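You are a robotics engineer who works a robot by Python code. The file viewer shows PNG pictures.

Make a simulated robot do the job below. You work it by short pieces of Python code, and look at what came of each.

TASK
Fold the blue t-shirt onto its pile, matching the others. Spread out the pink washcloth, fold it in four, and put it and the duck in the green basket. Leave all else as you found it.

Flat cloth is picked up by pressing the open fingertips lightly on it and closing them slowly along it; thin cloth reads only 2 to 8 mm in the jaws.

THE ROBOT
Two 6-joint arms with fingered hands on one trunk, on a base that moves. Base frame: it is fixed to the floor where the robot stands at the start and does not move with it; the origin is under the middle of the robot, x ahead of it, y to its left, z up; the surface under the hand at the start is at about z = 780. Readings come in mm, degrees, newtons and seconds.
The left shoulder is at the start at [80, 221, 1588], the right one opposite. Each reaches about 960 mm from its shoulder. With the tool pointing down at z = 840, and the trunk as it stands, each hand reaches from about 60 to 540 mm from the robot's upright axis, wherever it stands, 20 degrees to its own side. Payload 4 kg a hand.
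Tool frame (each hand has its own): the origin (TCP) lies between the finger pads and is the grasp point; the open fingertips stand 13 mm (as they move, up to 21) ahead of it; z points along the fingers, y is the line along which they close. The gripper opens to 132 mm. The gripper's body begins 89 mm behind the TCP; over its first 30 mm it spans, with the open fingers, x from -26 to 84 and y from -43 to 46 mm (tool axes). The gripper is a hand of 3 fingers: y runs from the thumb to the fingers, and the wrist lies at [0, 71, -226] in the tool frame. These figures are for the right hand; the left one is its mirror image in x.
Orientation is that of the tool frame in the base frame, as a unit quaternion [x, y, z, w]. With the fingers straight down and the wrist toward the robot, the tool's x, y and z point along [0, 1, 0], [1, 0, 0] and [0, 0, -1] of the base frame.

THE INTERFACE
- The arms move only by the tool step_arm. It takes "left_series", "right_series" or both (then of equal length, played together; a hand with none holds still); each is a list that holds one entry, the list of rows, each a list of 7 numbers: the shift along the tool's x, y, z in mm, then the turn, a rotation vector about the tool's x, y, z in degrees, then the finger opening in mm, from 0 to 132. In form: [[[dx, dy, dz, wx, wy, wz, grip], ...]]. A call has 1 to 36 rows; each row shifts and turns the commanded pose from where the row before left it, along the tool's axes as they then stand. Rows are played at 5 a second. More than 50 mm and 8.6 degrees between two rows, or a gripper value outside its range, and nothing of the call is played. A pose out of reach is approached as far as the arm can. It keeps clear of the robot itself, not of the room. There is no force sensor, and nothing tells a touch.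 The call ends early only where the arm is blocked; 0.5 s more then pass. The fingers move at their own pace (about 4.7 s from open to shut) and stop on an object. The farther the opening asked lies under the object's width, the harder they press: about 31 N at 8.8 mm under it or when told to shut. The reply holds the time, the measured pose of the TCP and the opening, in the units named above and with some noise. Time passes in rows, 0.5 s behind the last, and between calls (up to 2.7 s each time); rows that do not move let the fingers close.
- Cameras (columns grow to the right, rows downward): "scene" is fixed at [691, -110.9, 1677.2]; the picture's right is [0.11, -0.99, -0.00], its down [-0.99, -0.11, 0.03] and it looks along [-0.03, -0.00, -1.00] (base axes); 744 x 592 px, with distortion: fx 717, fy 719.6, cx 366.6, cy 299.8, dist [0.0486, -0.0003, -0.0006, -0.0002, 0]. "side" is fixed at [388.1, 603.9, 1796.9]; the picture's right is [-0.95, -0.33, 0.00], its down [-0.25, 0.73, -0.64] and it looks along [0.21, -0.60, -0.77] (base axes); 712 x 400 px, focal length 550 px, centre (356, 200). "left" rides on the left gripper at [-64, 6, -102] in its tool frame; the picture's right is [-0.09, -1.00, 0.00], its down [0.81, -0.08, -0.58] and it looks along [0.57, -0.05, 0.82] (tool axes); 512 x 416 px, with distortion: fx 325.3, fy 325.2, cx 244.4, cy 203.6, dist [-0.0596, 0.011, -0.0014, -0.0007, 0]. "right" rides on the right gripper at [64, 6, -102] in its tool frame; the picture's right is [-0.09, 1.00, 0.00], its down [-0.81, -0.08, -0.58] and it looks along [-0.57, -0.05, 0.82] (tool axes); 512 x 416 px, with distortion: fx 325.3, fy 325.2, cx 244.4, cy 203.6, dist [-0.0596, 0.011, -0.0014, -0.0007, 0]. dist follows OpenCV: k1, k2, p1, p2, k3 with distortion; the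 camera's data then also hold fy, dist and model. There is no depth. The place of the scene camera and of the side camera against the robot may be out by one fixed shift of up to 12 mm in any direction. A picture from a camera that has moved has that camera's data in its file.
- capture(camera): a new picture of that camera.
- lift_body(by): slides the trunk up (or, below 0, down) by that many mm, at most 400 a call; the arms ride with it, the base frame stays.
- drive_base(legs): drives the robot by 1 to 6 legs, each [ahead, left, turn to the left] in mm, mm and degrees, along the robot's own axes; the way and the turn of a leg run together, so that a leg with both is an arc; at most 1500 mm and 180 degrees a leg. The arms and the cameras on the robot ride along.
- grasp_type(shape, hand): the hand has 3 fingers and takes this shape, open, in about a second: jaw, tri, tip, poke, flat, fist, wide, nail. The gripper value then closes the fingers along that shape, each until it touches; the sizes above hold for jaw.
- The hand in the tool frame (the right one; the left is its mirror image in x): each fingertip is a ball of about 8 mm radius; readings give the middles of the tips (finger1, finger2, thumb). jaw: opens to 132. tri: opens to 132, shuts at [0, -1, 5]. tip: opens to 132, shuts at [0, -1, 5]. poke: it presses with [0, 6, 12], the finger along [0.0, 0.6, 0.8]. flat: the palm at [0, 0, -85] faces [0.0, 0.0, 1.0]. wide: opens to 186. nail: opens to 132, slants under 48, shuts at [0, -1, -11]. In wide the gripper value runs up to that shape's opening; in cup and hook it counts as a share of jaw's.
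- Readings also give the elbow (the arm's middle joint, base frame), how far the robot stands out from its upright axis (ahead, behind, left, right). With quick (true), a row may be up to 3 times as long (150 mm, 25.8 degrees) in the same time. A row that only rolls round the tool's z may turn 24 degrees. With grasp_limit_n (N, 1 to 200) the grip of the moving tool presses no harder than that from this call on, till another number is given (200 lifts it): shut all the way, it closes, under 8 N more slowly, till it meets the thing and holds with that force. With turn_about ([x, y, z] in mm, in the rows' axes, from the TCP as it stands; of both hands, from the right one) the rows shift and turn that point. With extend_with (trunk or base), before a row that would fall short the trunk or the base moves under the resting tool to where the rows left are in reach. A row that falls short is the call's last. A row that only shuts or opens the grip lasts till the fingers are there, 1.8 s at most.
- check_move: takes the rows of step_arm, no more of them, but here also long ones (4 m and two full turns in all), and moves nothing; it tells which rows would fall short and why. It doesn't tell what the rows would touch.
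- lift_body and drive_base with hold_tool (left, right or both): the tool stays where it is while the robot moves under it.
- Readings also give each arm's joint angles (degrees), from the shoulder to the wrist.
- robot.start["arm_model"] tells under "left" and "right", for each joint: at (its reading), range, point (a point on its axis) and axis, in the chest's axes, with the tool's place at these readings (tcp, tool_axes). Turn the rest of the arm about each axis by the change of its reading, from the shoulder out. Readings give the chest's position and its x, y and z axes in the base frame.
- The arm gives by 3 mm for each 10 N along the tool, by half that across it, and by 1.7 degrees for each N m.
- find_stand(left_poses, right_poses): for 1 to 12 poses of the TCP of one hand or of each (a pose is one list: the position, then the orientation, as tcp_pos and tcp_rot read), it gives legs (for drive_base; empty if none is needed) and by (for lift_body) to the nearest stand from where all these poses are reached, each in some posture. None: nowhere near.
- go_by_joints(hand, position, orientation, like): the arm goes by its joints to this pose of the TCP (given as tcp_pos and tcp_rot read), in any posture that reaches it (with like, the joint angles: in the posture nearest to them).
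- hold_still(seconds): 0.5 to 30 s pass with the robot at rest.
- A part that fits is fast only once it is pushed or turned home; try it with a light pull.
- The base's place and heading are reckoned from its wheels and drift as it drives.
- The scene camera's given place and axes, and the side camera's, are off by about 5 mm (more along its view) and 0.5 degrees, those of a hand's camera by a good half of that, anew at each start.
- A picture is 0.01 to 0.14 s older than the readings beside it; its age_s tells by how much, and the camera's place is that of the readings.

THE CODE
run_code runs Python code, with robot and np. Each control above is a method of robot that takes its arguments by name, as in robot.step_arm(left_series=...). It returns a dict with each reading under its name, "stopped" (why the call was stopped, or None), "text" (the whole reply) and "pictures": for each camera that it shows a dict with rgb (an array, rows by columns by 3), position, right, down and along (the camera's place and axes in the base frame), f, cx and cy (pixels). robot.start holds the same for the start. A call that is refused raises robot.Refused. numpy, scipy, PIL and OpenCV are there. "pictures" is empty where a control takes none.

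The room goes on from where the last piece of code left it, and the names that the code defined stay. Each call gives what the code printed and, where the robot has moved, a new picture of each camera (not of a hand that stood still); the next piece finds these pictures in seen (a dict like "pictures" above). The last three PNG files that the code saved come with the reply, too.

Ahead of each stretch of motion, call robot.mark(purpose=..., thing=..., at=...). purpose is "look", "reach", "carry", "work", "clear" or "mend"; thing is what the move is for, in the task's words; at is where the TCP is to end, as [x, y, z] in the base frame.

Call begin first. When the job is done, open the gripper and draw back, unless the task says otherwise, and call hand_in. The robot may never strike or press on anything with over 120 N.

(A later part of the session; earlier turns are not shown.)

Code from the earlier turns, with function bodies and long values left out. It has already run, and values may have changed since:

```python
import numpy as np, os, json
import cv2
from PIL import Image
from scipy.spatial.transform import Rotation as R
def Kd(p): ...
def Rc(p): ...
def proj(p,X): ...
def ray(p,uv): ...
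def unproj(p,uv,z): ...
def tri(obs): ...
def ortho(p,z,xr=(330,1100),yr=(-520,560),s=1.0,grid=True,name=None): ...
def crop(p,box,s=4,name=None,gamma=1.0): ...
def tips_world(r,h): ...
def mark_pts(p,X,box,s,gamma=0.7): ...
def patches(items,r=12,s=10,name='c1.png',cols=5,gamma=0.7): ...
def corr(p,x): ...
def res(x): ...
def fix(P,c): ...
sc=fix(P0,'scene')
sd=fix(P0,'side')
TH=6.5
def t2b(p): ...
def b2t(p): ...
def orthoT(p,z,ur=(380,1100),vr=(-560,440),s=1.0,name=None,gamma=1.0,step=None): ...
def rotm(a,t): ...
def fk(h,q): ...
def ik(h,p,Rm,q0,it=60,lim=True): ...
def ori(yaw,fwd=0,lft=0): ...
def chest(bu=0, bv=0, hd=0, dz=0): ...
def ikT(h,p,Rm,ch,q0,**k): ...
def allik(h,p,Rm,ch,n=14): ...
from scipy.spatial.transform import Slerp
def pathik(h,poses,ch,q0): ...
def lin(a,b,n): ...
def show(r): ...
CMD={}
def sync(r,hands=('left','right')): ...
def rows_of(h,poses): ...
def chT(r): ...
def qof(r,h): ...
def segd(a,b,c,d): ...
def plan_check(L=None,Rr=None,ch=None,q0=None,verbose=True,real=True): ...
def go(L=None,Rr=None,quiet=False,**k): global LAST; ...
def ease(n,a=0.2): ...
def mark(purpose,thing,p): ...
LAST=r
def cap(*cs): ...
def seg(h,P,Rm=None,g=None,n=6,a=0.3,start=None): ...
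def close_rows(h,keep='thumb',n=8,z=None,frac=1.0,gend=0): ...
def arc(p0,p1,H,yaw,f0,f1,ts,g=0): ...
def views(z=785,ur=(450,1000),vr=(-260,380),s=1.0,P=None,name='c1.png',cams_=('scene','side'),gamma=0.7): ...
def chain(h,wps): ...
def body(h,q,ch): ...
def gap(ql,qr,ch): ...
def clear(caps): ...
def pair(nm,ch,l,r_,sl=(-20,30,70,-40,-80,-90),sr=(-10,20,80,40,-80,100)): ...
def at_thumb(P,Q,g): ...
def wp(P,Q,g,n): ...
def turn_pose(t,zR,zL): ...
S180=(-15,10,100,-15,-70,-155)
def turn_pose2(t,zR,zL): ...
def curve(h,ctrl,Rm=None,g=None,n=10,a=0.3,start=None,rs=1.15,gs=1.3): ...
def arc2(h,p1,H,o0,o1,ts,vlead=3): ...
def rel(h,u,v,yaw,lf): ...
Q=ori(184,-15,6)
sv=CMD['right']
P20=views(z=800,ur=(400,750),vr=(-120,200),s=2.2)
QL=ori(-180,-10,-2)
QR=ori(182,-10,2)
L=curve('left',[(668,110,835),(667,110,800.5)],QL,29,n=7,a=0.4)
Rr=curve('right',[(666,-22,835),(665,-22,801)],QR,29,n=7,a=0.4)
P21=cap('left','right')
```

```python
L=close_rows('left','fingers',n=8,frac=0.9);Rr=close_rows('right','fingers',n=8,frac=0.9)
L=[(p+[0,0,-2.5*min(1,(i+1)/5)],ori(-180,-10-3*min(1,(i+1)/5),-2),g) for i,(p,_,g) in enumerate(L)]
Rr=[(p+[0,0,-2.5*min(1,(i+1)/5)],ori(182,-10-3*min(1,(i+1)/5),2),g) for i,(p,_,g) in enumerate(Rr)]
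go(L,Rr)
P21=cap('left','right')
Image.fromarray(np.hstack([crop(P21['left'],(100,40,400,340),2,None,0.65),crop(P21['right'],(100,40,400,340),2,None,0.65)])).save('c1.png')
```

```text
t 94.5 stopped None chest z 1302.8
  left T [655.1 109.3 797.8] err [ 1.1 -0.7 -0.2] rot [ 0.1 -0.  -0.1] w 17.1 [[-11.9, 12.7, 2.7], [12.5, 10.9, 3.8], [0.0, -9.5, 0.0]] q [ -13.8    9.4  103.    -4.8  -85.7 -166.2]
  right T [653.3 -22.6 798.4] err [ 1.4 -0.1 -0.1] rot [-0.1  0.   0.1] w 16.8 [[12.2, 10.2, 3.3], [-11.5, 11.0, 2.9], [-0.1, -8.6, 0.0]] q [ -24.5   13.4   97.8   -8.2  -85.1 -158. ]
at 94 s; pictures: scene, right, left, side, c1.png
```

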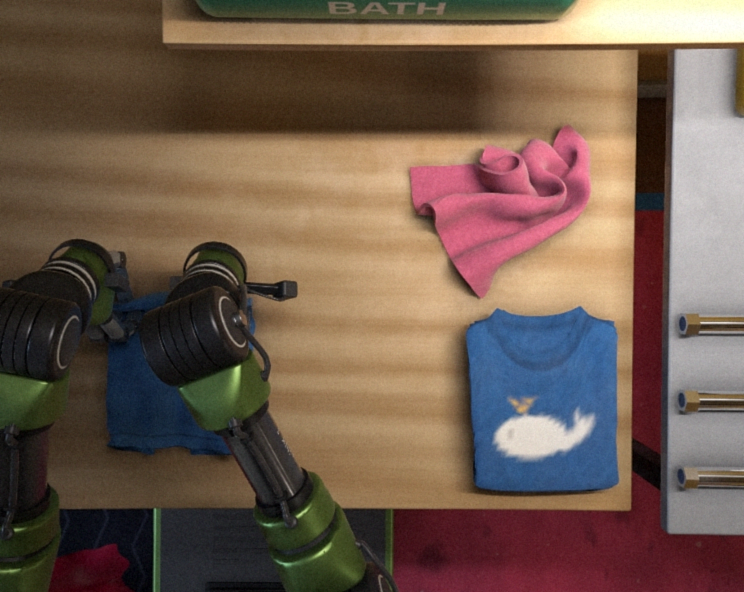

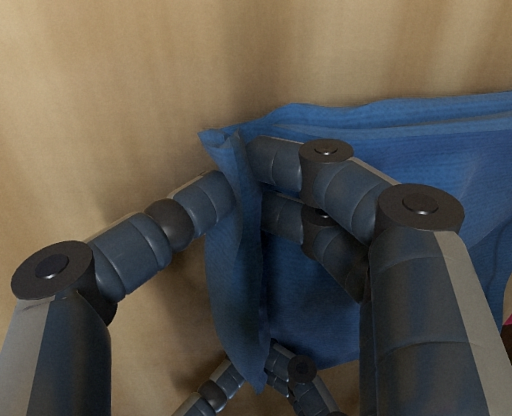

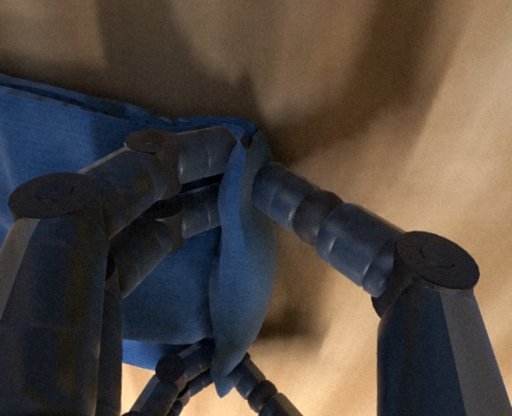

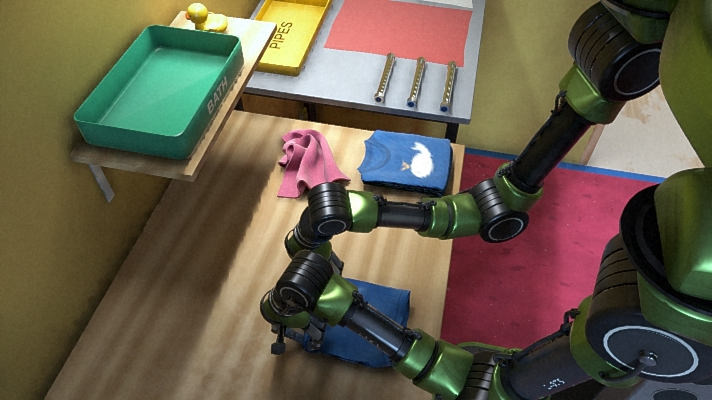

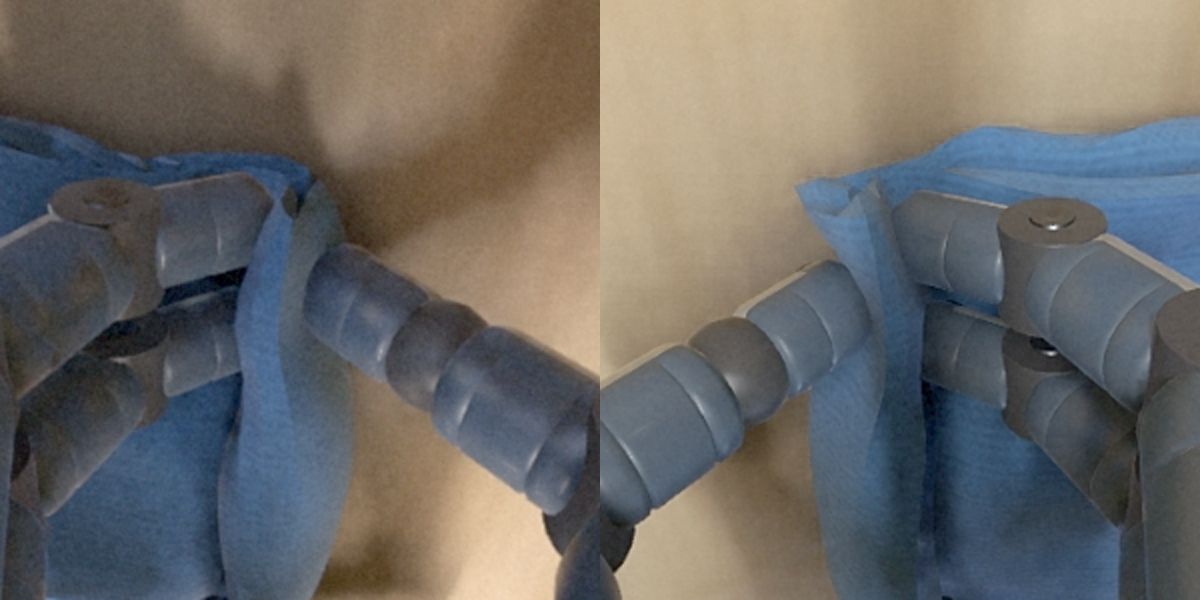

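```python
mark('carry','blue t-shirt',(700,0,1060))
z0=LAST['chest position'][2]
r=robot.lift_body(by=100);LAST=r;show(r)
for h in('left','right'): CMD[h][0]=CMD[h][0]+[0,0,r['chest position'][2]-z0]
P22=cap('side','scene')
L=curve('left',[(660,110,1010),(680,110,1062),(705,70,1062)],ori(-177,12,-2),n=14,a=0.35)
Rr=curve('right',[(658,-22.5,1010),(680,-23,1062),(705,-64,1062)],ori(180,12,2),n=14,a=0.35)
plan_check(L,Rr,real=False)
crop(P22['side'],(230,150,500,390),4,'c1.png',0.7);
```

```text
t 96.3 stopped None base [137.6, 15.6, 6.3] chest [140.6, 16.4, 1401.7]
left T [655.  109.4 896.1] w 17.1 tips [[-11.9, 12.7, 2.7], [12.5, 10.9, 3.8], [0.0, -9.5, 0.0]] q [-13.9, 9.3, 0.0, 103.1, -4.9, -85.8, -166.1]
right T [653.1 -22.9 896.1] w 16.8 tips [[12.2, 10.2, 3.3], [-11.5, 11.0, 2.9], [-0.1, -8.6, 0.0]] q [-24.5, 13.2, 0.0, 97.8, -8.2, -85.0, -158.0]
left n 14 ikerr 0.1 qmin [ -21.6    8.2  103.2  -17.5  -87.7 -166.1] qmax [ -13.8   15.   124.3   -4.8  -85.6 -161.3] dq 3 {'shelf': 153, 'box': 132, 'table': 132} step 21.4 3.2
right n 14 ikerr 0.1 qmin [ -27.    12.3   98.   -18.3  -87.8 -163.6] qmax [ -21.9   15.1  121.    -8.1  -85.  -157.8] dq 3 {'shelf': 126, 'box': 362, 'table': 132} step 21.5 3.2
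arm-arm 34 at row 10
at 96 s; pictures: scene, right, left, side, c1.png
```

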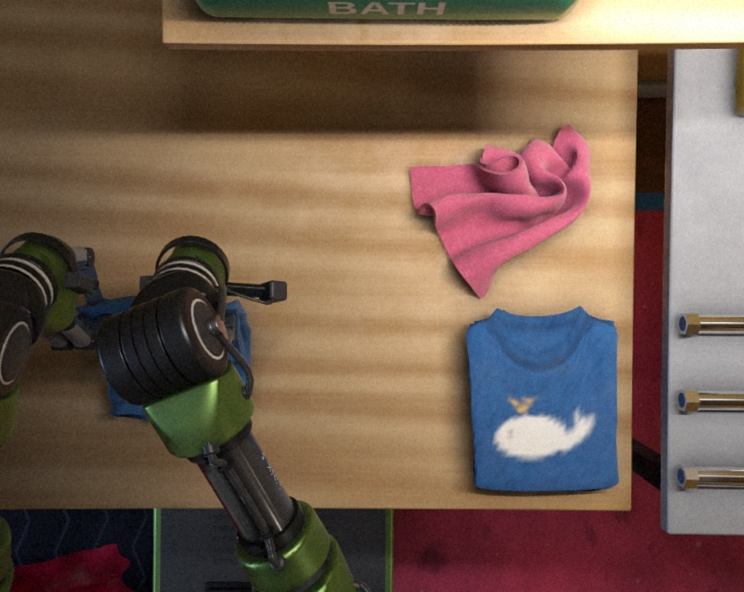

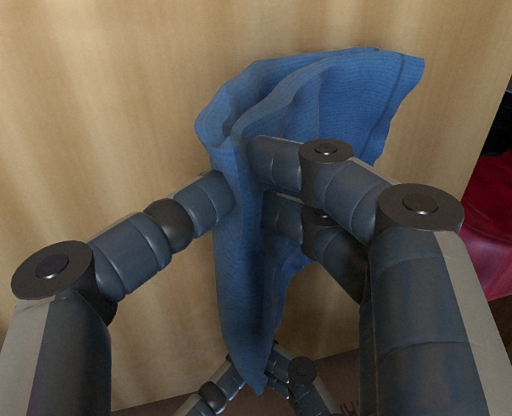

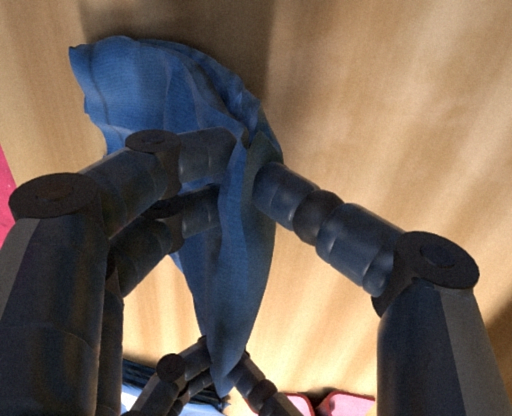

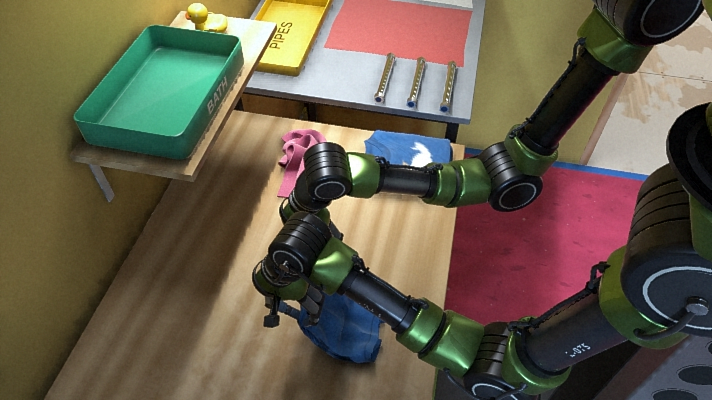

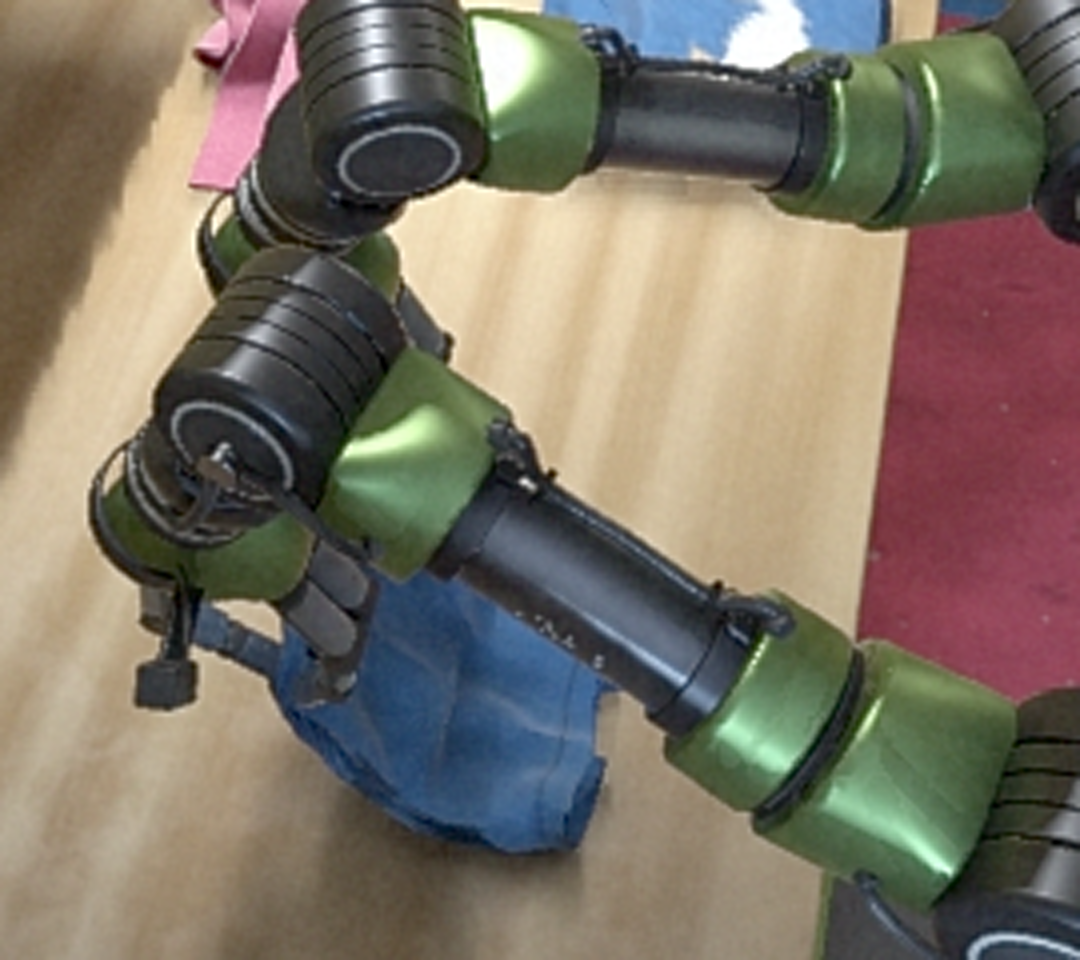

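```python
go(L,Rr)
P22=cap('side','scene','left','right')
crop(P22['side'],(200,130,470,370),4,'c1.png',0.7);
```

```text
t 100.3 stopped None chest z 1401.7
  left T [ 704.5   68.6 1061.8] err [-0.5 -1.4 -0.2] rot [ 0.3 -0.1 -0.2] w 15.4 [[-11.2, 11.0, 2.6], [12.5, 10.9, 3.8], [0.1, -9.6, 0.5]] q [ -22.    14.6  121.5  -17.9  -86.5 -161.4]
  right T [ 705.6  -64.1 1061.7] err [ 0.6 -0.1 -0.3] rot [-0.2 -0.1  0.2] w 14.7 [[12.2, 10.2, 3.3], [-11.7, 9.3, 2.9], [-0.7, -10.2, 0.1]] q [ -22.3   14.9  121.   -16.   -85.7 -163.7]
at 100 s; pictures: scene, right, left, side, c1.png
```

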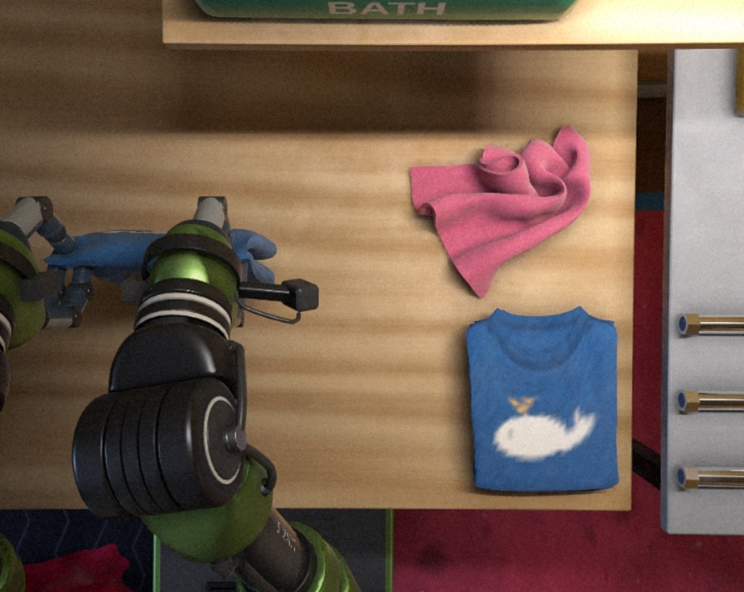

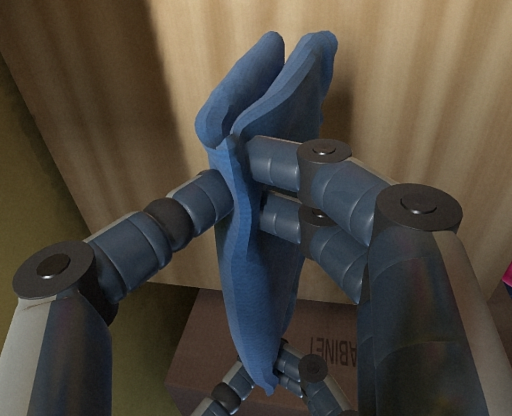

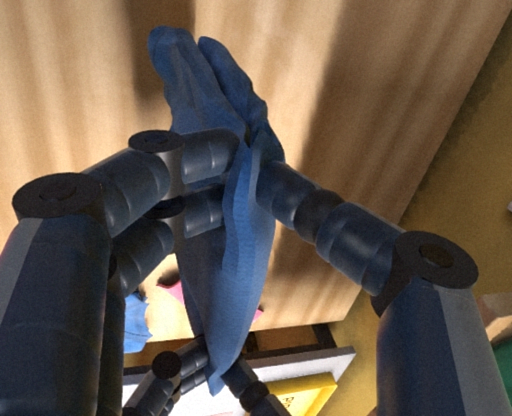

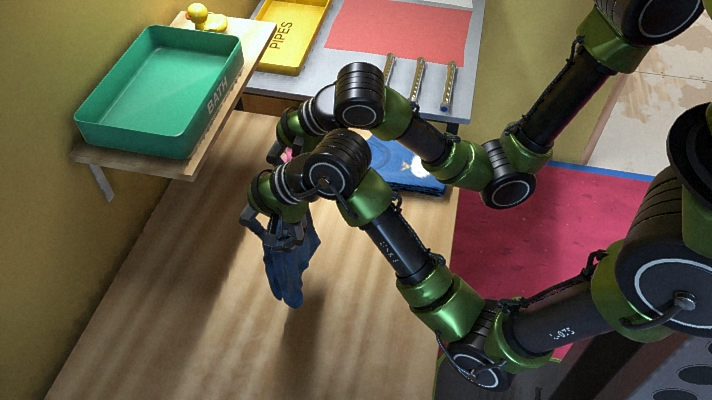

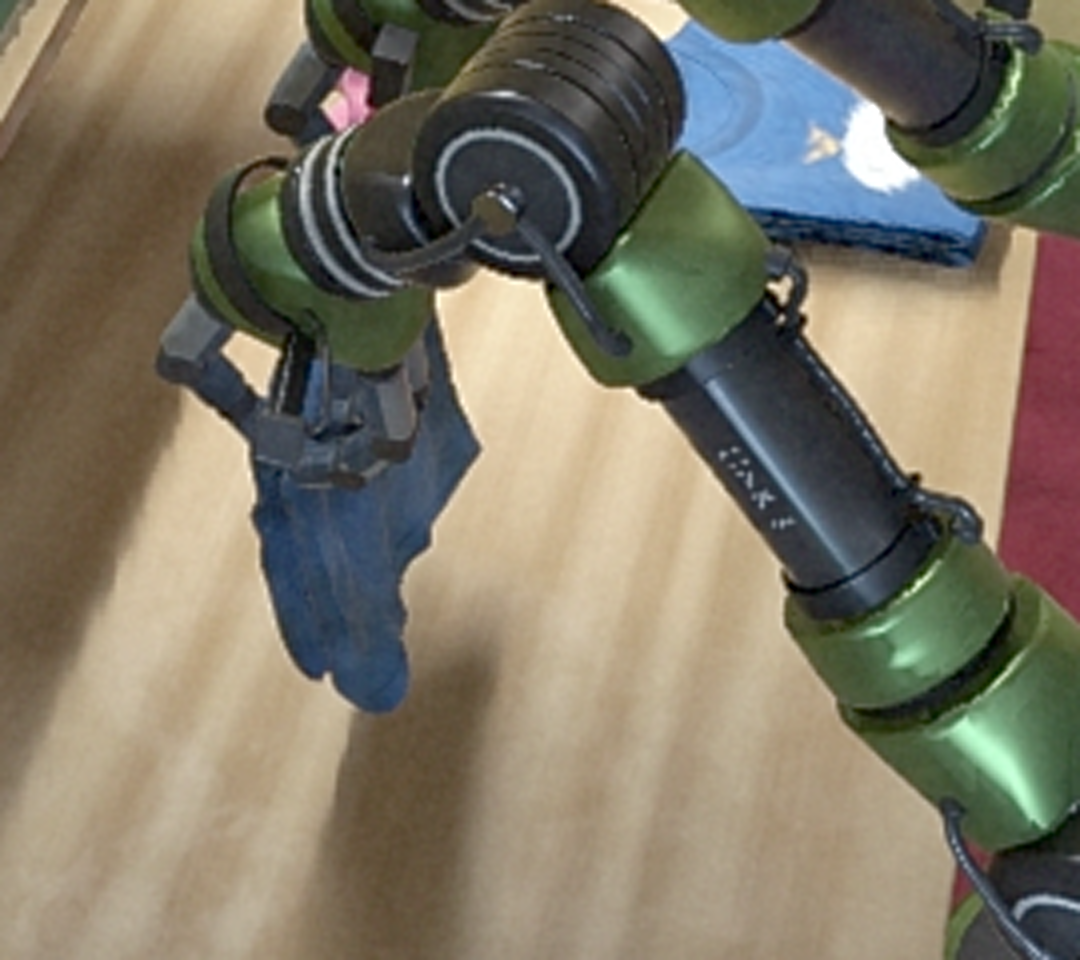

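```python
for nm,o in (('hem L',[('side',(293,305)),('left',(162,30))]),('shoulder L',[('side',(279,298)),('left',(208,38))]),('hem R',[('scene',(272,275)),('right',(322,33))]),('shoulder R',[('scene',(275,248)),('right',(273,33))])):
    X,e=tri([(P22[c],uv) for c,uv in o]);print(nm,b2t(X),e)
```

```text
hem L [675.5  89.6 889.2] [array([ 0.3, -0.1]), array([ 0.6, -0.4])]
shoulder L [705.2  88.1 900. ] [array([-1.5,  0.2]), array([-3.6,  1.1])]
hem R [685.5 -67.8 788.7] [array([-0.2,  2.9]), array([-3.7, -0. ])]
shoulder R [718.8 -84.1 877. ] [array([ 0.5, -0.2]), array([0.3, 0.8])]
at 100 s; pictures: none, as the robot has not moved
```

```python
def base_pose(r):
    x,y,hd=r['robot x, y, heading'];return b2t([x,y,0]),hd-TH
def drive(legs,**k):
    global LAST
    b0,h0=base_pose(LAST);old={h:(b2t(LAST[h+'_tcp_pos']),) for h in('left','right')}
    r=robot.drive_base(legs=legs,**k);LAST=r;b1,h1=base_pose(r)
    M=R.from_euler('z',h1-h0,degrees=True).as_matrix()
    if not k.get('hold_tool'):
        for h in('left','right'):
            CMD[h][0]=b1+M@(CMD[h][0]-b0);CMD[h][1]=M@CMD[h][1]
    show(r);print('base T',b1,h1,'cmd',CMD['left'][0],CMD['right'][0]);return r
mark('carry','blue t-shirt',(648,-399,1062))
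drive([[-56,-401,0]])
P23=cap('side','scene','left','right')
a=orthoT(P23['left'],808,(400,800),(-560,-230),2,None,0.7);b=orthoT(P23['right'],808,(400,800),(-560,-230),2,None,0.7)
Image.fromarray(np.hstack([a,b])).save('c2.png')
crop(P23['side'],(280,20,520,220),5,'c1.png',0.7);
```

```text
t 103.4 stopped None base [121.8, -392.6, 5.9] chest [126.4, -394.5, 1401.7]
left T [ 644.6 -342.4 1061.3] w 15.4 tips [[-11.2, 11.0, 2.6], [12.5, 10.9, 3.8], [0.1, -9.6, 0.5]] q [-22.0, 14.6, 0.0, 121.4, -18.0, -86.4, -161.4]
right T [ 644.8 -474.6 1061. ] w 14.7 tips [[12.2, 10.2, 3.3], [-11.7, 9.3, 2.9], [-0.7, -10.2, 0.1]] q [-22.3, 14.8, 0.0, 121.0, -16.0, -85.6, -163.7]
base T [  76.6 -403.9    0. ] -0.5999999999999996 cmd [ 643.6 -337.7 1062. ] [ 642.6 -471.7 1062. ]
at 104 s; pictures: scene, right, left, side, c2.png, c1.png
```

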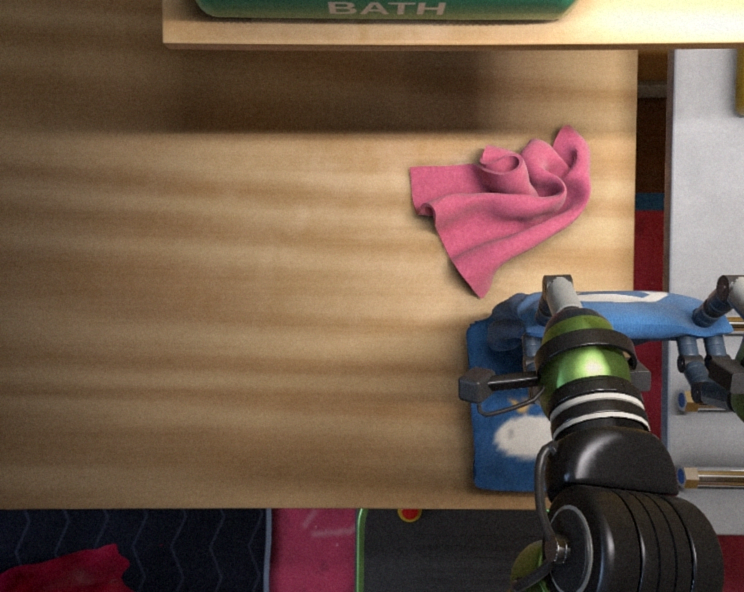

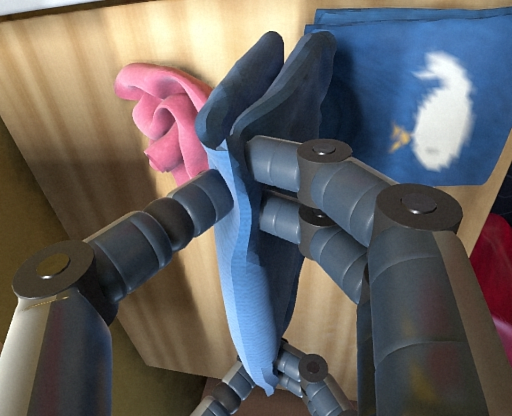

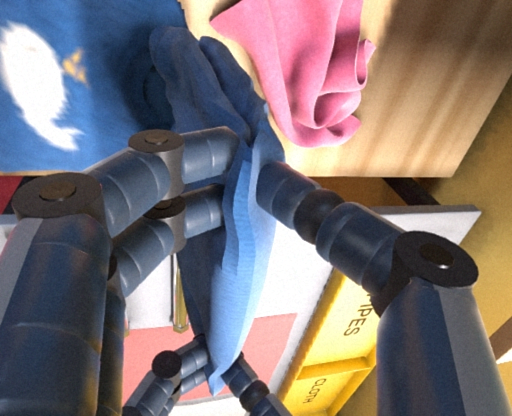

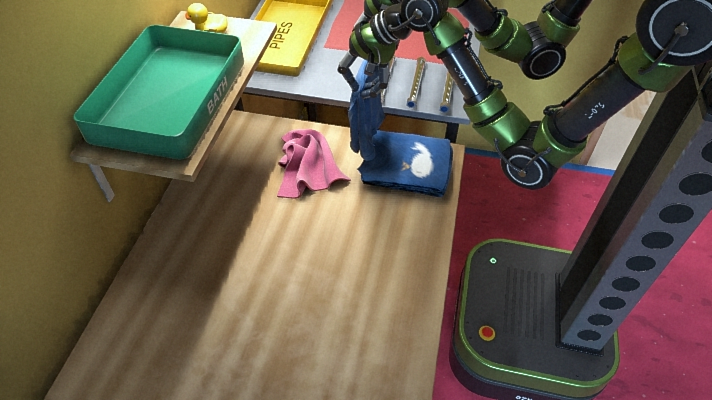

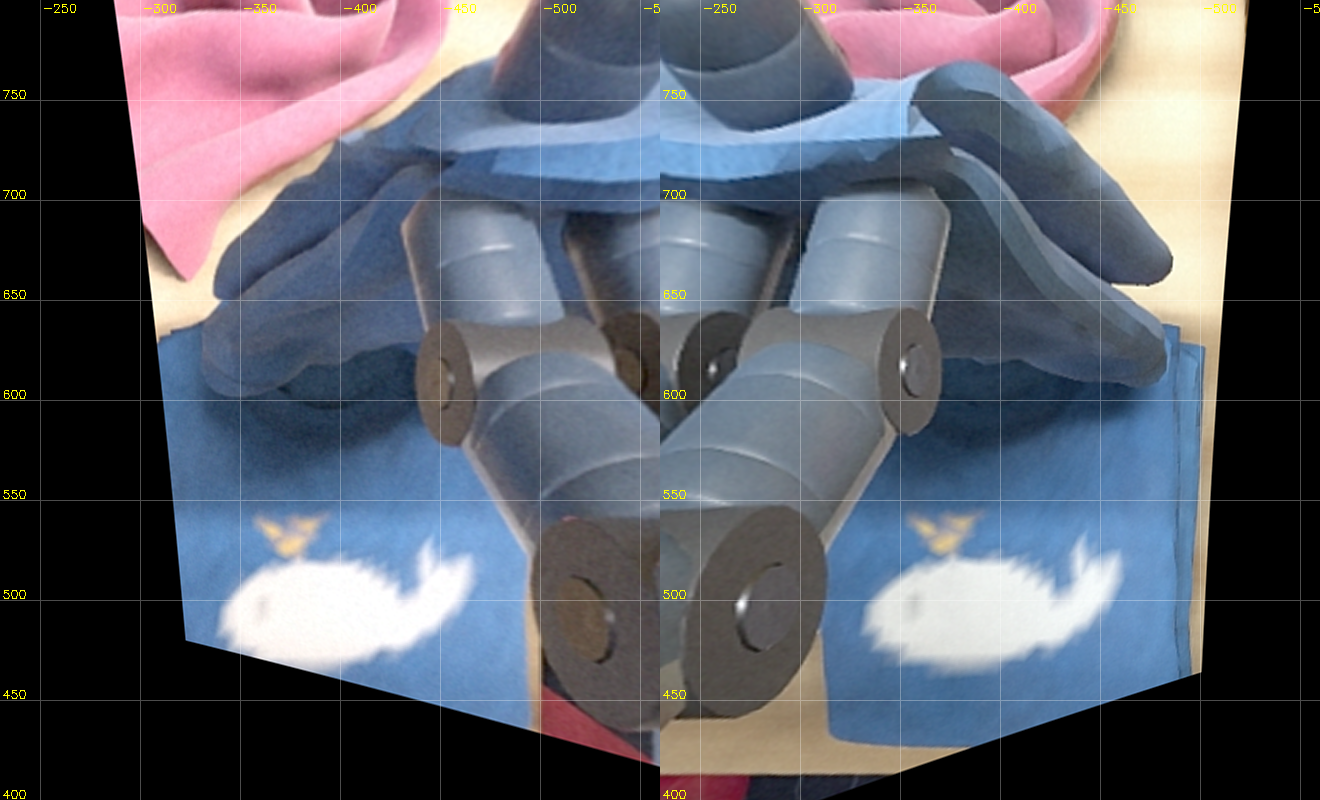

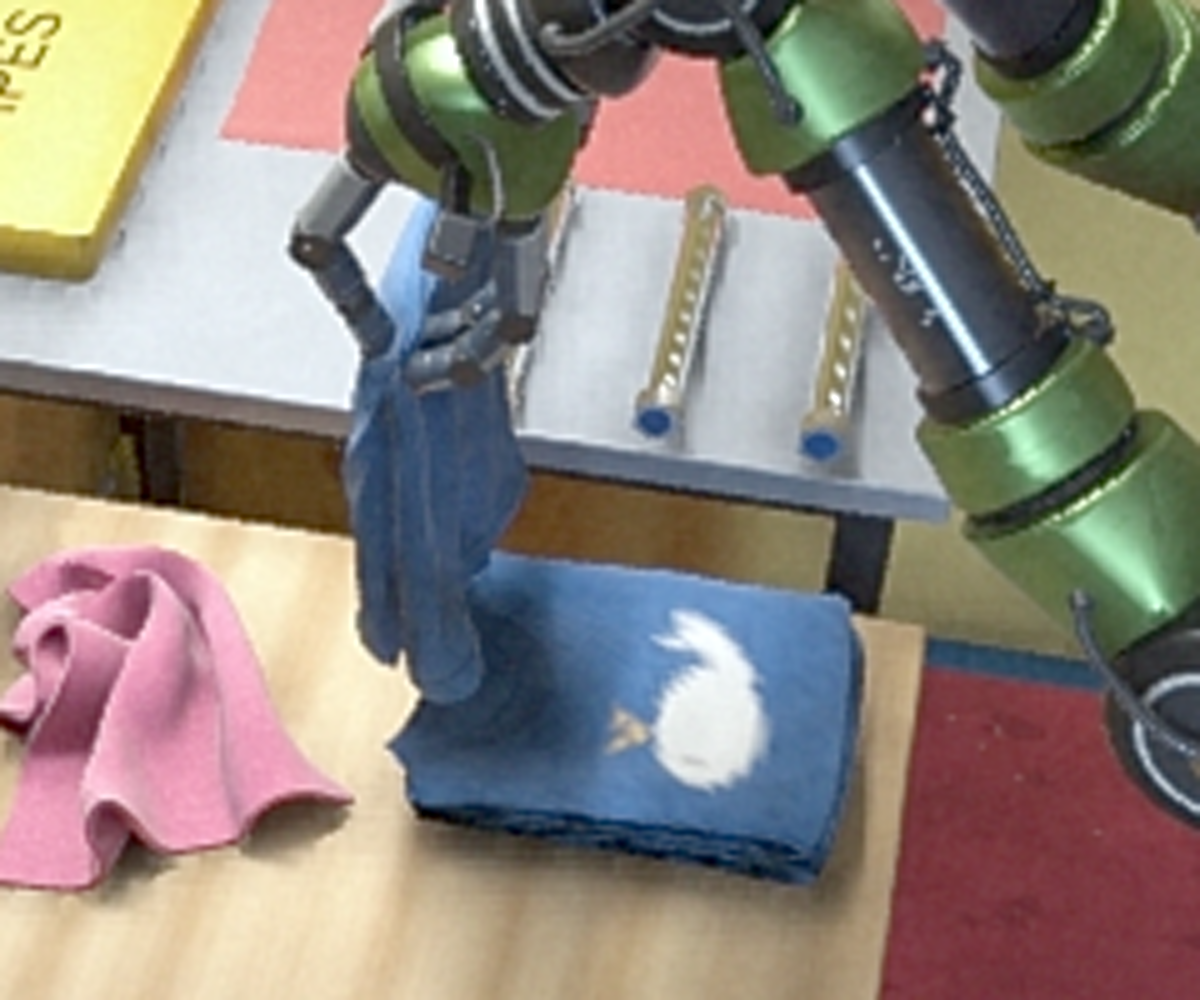

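```python
print(b2t(unproj(P23['left'],[(160,28),(205,37)],885)),b2t(unproj(P23['right'],[(322,31),(273,31)],882)))
sync(LAST)
from scipy.interpolate import CubicSpline
def spline(h,wps,n,a=0.2,g=None,start=None):
    """wps: (pos,(yaw,fwd,lft)) ; smooth, arc-length paced"""
    p0,R0_,g0=start or CMD[h]
    Pn=np.array([p0]+[w[0] for w in wps],float);Rs=R.from_matrix([R0_]+[ori(*w[1]) for w in wps])
    G=[g0]
    for w in wps: G.append(w[2] if len(w)>2 else G[-1])
    ang=np.degrees((Rs[1:]*Rs[:-1].inv()).magnitude())
    d=np.r_[0,np.cumsum(np.maximum(np.linalg.norm(np.diff(Pn,axis=0),axis=1),ang*3)+1e-6)]
    from scipy.interpolate import PchipInterpolator
    cs=PchipInterpolator(d,Pn);sl=Slerp(d,Rs)
    return [(cs(t),sl(min(t,d[-1])).as_matrix(),float(np.interp(t,d,G))) for t in ease(n,a)*d[-1]]
vc=-399
lay=[(660,1025,10),(655,997,12),(618,985,18),(582,967,24),(542,937,30),(505,897,36),(477,860,41),(456,834,45)]
def lay_wps(h,pts):
    s=1 if h=='left' else -1
    return [((u,vc+s*66.5,z),(-179 if s>0 else 179,f,-2*s)) for u,z,f in pts]
L=spline('left',lay_wps('left',lay),26);Rr=spline('right',lay_wps('right',lay),26)
plan_check(L,Rr)
```

```text
[[ 614.  -320.7  885. ]
 [ 647.7 -323.8  885. ]] [[ 620.2 -495.3  882. ]
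 [ 657.1 -497.5  882. ]]
left n 26 ikerr 0.1 qmin [ -57.8  -30.4  107.1  -92.5  -86.  -162.6] qmax [-19.2  15.  126.2 -14.5 -45.4 -74.8] dq 8 {'shelf': 167, 'box': 447, 'table': 28} step 18.7 2.5
right n 26 ikerr 0.1 qmin [ -60.2  -28.3  106.   -91.5  -85.1 -163.6] qmax [-21.9  15.7 124.7 -15.7 -47.4 -76.1] dq 7 {'shelf': 167, 'box': 800, 'table': 28} step 18.7 2.5
arm-arm 32 at row 0
every row is in reach
left fingertips at the last pose, as now bent (base frame): [[484.0, -267.0, 823.0], [487.0, -291.0, 824.0], [499.0, -277.0, 840.0]]
right fingertips at the last pose, as now bent (base frame): [[503.0, -422.0, 824.0], [500.0, -399.0, 825.0], [513.0, -410.0, 841.0]]
at 104 s; pictures: scene, side
```

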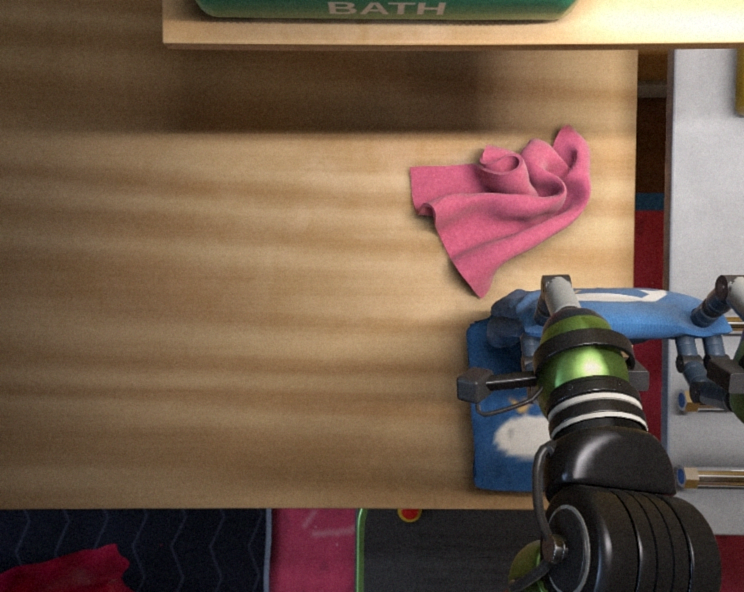

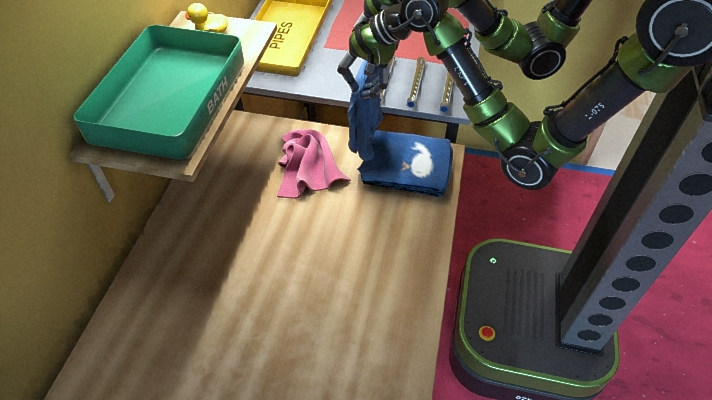

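```python
for h in('left','right'): CMD[h][0]=CMD[h][0]+[0,3,0]
lay=[(660,1025,10),(658,984,11),(622,976,17),(584,961,23),(543,934,30)]
L=spline('left',lay_wps('left',lay),17);Rr=spline('right',lay_wps('right',lay),17)
plan_check(L,Rr,real=False)
mark('carry','blue t-shirt',(450,-465,828))
go(L,Rr)
P24=cap('side','scene','left','right')
crop(P24['side'],(300,40,540,220),5,'c1.png',0.6);
crop(P24['scene'],(430,260,700,520),4,'c2.png',0.7);
```

```text
left n 17 ikerr 0.1 qmin [ -33.4  -19.   112.6  -43.4  -85.8 -162.6] qmax [ -19.2   14.8  125.5  -14.6  -48.9 -132.8] dq 5 {'shelf': 167, 'box': 519, 'table': 143} step 18.9 2.5
right n 17 ikerr 0.1 qmin [ -36.6  -17.   110.9  -44.9  -85.  -163.3] qmax [ -22.    15.6  124.   -15.7  -50.6 -131.5] dq 5 {'shelf': 167, 'box': 800, 'table': 143} step 18.9 2.5
arm-arm 32 at row 0
t 107.5 stopped None chest z 1401.8
  left T [ 542.8 -334.9  934.1] err [-0.2 -2.4  0.1] rot [ 0.1 -0.1 -0.2] w 15.0 [[-11.7, 9.6, 3.3], [12.2, 10.1, 3.5], [0.1, -10.8, 0.7]] q [ -34.1  -19.   125.3  -44.1  -49.2 -132.3]
  right T [ 542.8 -467.3  934.4] err [-0.2 -1.8  0.4] rot [-0.3  0.1  0.1] w 14.3 [[12.1, 8.5, 2.4], [-11.7, 9.3, 2.9], [0.2, -10.2, 1.0]] q [ -36.6  -17.4  124.1  -44.9  -50.6 -131.8]
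at 108 s; pictures: scene, right, left, side, c1.png, c2.png
```

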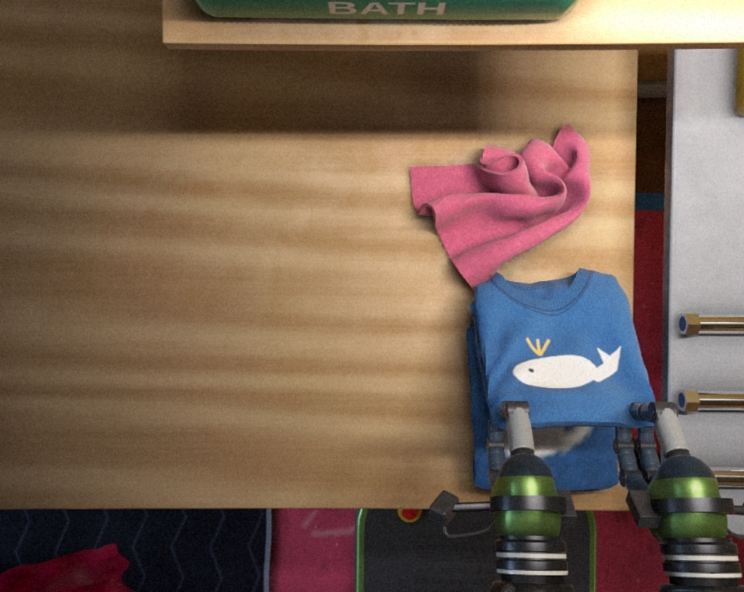

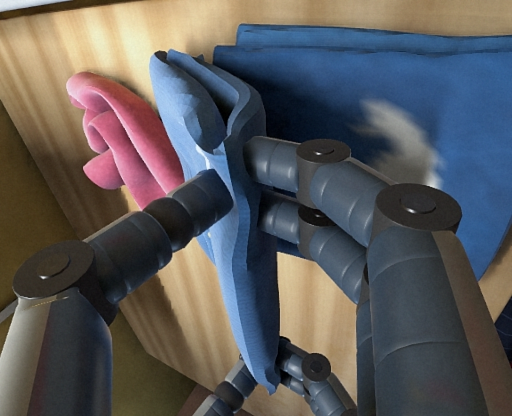

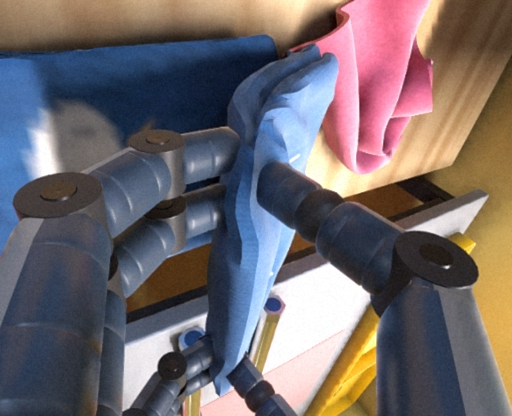

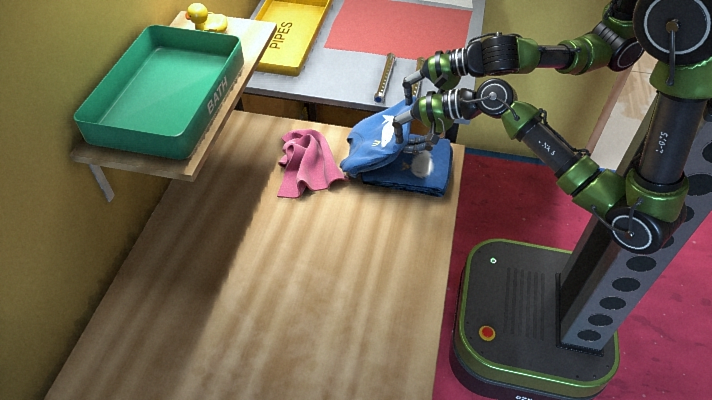

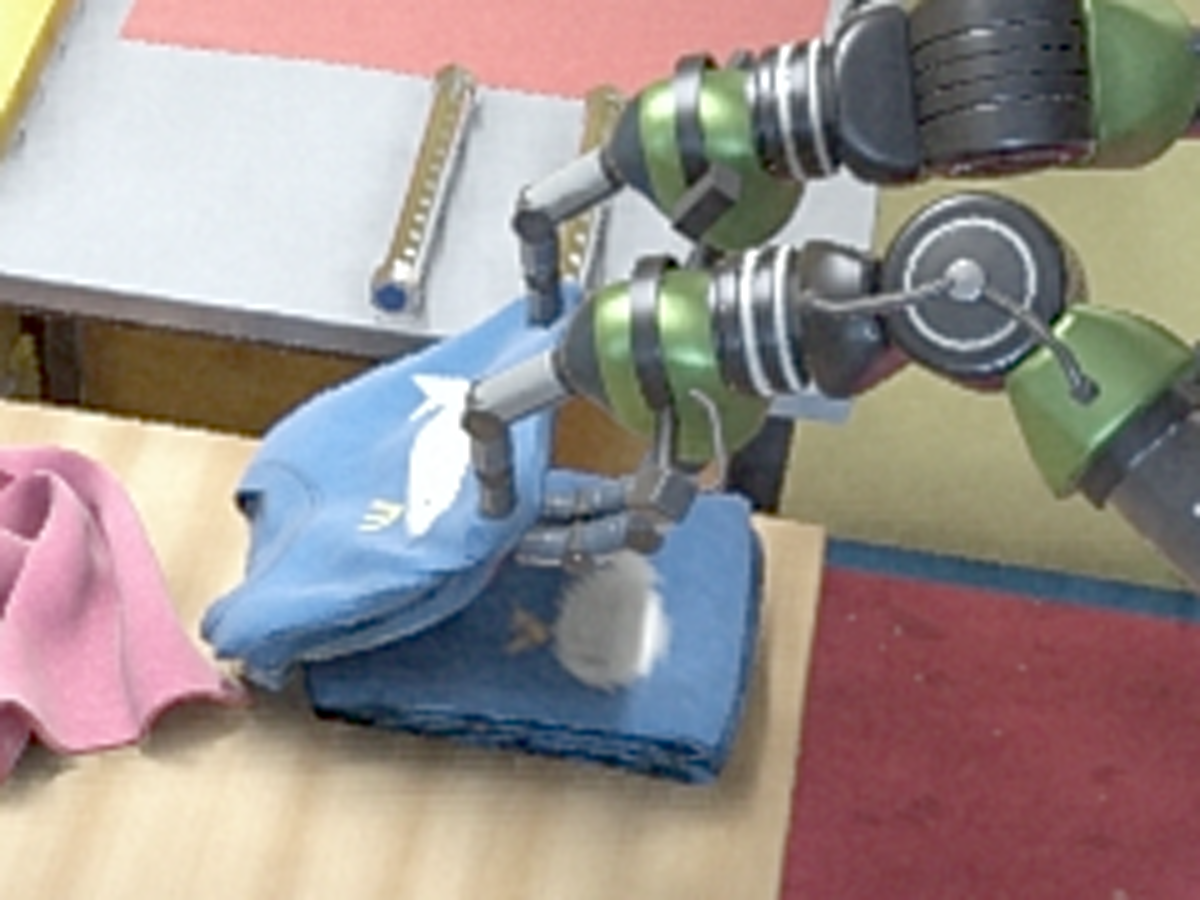

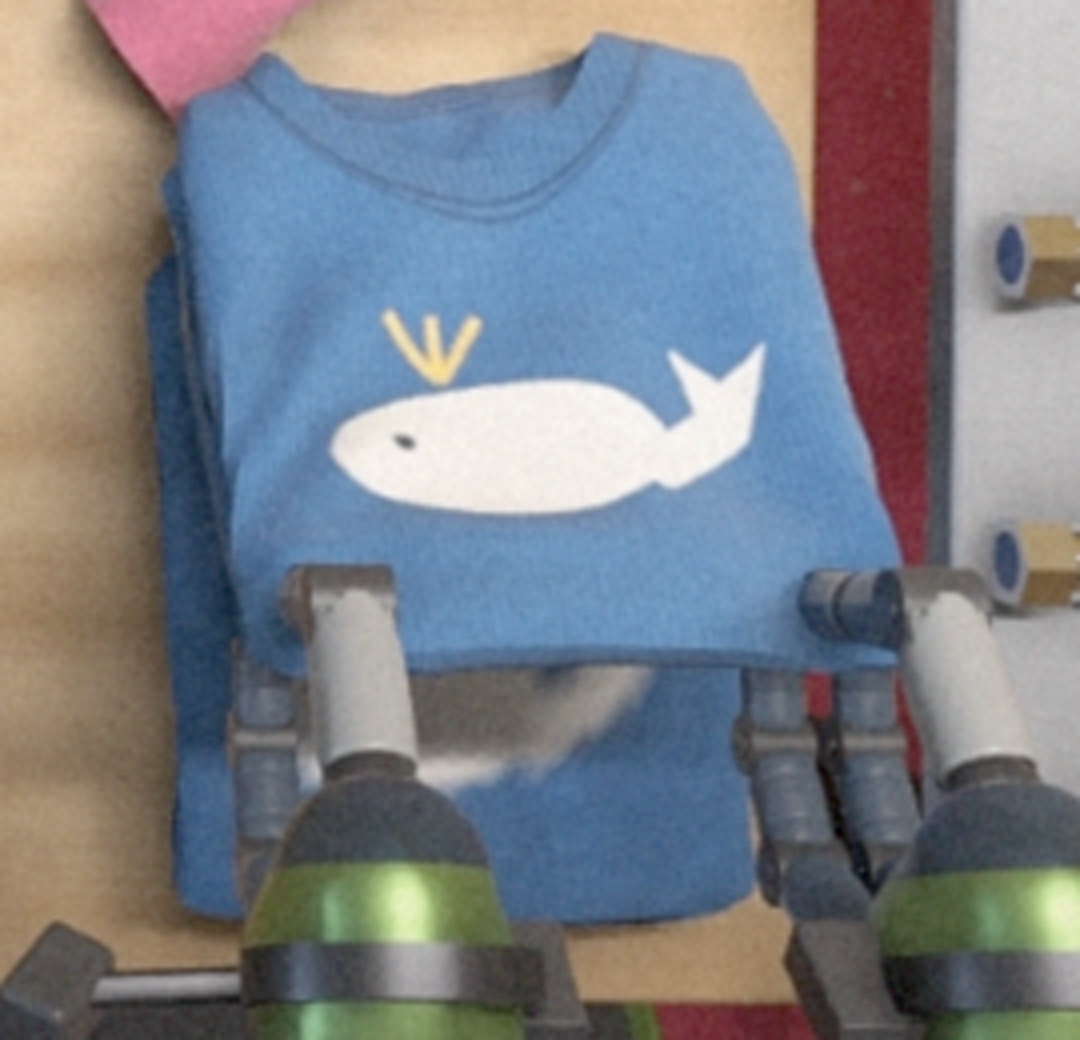

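```python
vc=-397
lay=[(503,903,36),(474,868,41),(455,840,45)]
L=spline('left',lay_wps('left',lay),11);Rr=spline('right',lay_wps('right',lay),11)
plan_check(L,Rr,real=False)
go(L,Rr)
P25=cap('side','scene','left','right')
crop(P25['side'],(300,60,540,220),5,'c1.png',0.6);
def pile_overlay(P,z=828,name='c2.png'):
    ur=(380,720);vr=(-560,-240);s=3
    im=orthoT(P['scene'],z,ur,vr,s,None,0.7).copy()
    out=b2t(unproj(sc,[(466.5,333),(470,322),(489,318),(497,307.2),(515,314),(540,316),(565,313),(580,305.3),(590,317),(614,321),(617,333),(618,484),(612,489),(530,491.5),(477,489),(473,482),(466.5,333)],808))
    pts=np.c_[(vr[1]-out[:,1])*s,(ur[1]-out[:,0])*s].astype(np.int32)
    cv2.polylines(im,[pts],False,(255,60,60),1);Image.fromarray(im).save(name)
pile_overlay(P25)
```

```text
left n 11 ikerr 0.1 qmin [ -57.5  -30.9  108.3  -91.9  -57.6 -131.6] qmax [-33.8 -19.4 124.9 -44.6 -45.6 -75.9] dq 7 {'shelf': 314, 'box': 446, 'table': 34} step 14.9 1.7
right n 11 ikerr 0.1 qmin [ -60.3  -28.4  107.   -90.9  -59.  -130.4] qmax [-36.8 -17.5 123.5 -45.7 -48.1 -77.2] dq 7 {'shelf': 314, 'box': 803, 'table': 34} step 14.9 1.7
arm-arm 41 at row 0
t 110.3 stopped None chest z 1401.8
  left T [ 455.5 -333.   840.7] err [ 0.5 -2.5  0.7] rot [-0.1 -0.  -0.2] w 15.0 [[-11.8, 10.0, 3.1], [12.2, 10.1, 3.5], [0.1, -10.8, 0.7]] q [-58.4 -30.9 108.5 -91.9 -58.3 -75.8]
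  right T [ 454.5 -465.   840.5] err [-0.5 -1.5  0.5] rot [-0.1  0.1  0.1] w 14.0 [[12.1, 8.2, 2.5], [-11.7, 9.3, 2.9], [0.2, -10.2, 1.0]] q [-60.8 -28.9 107.5 -90.7 -59.4 -77.3]
at 110 s; pictures: scene, right, left, side, c1.png, c2.png
```

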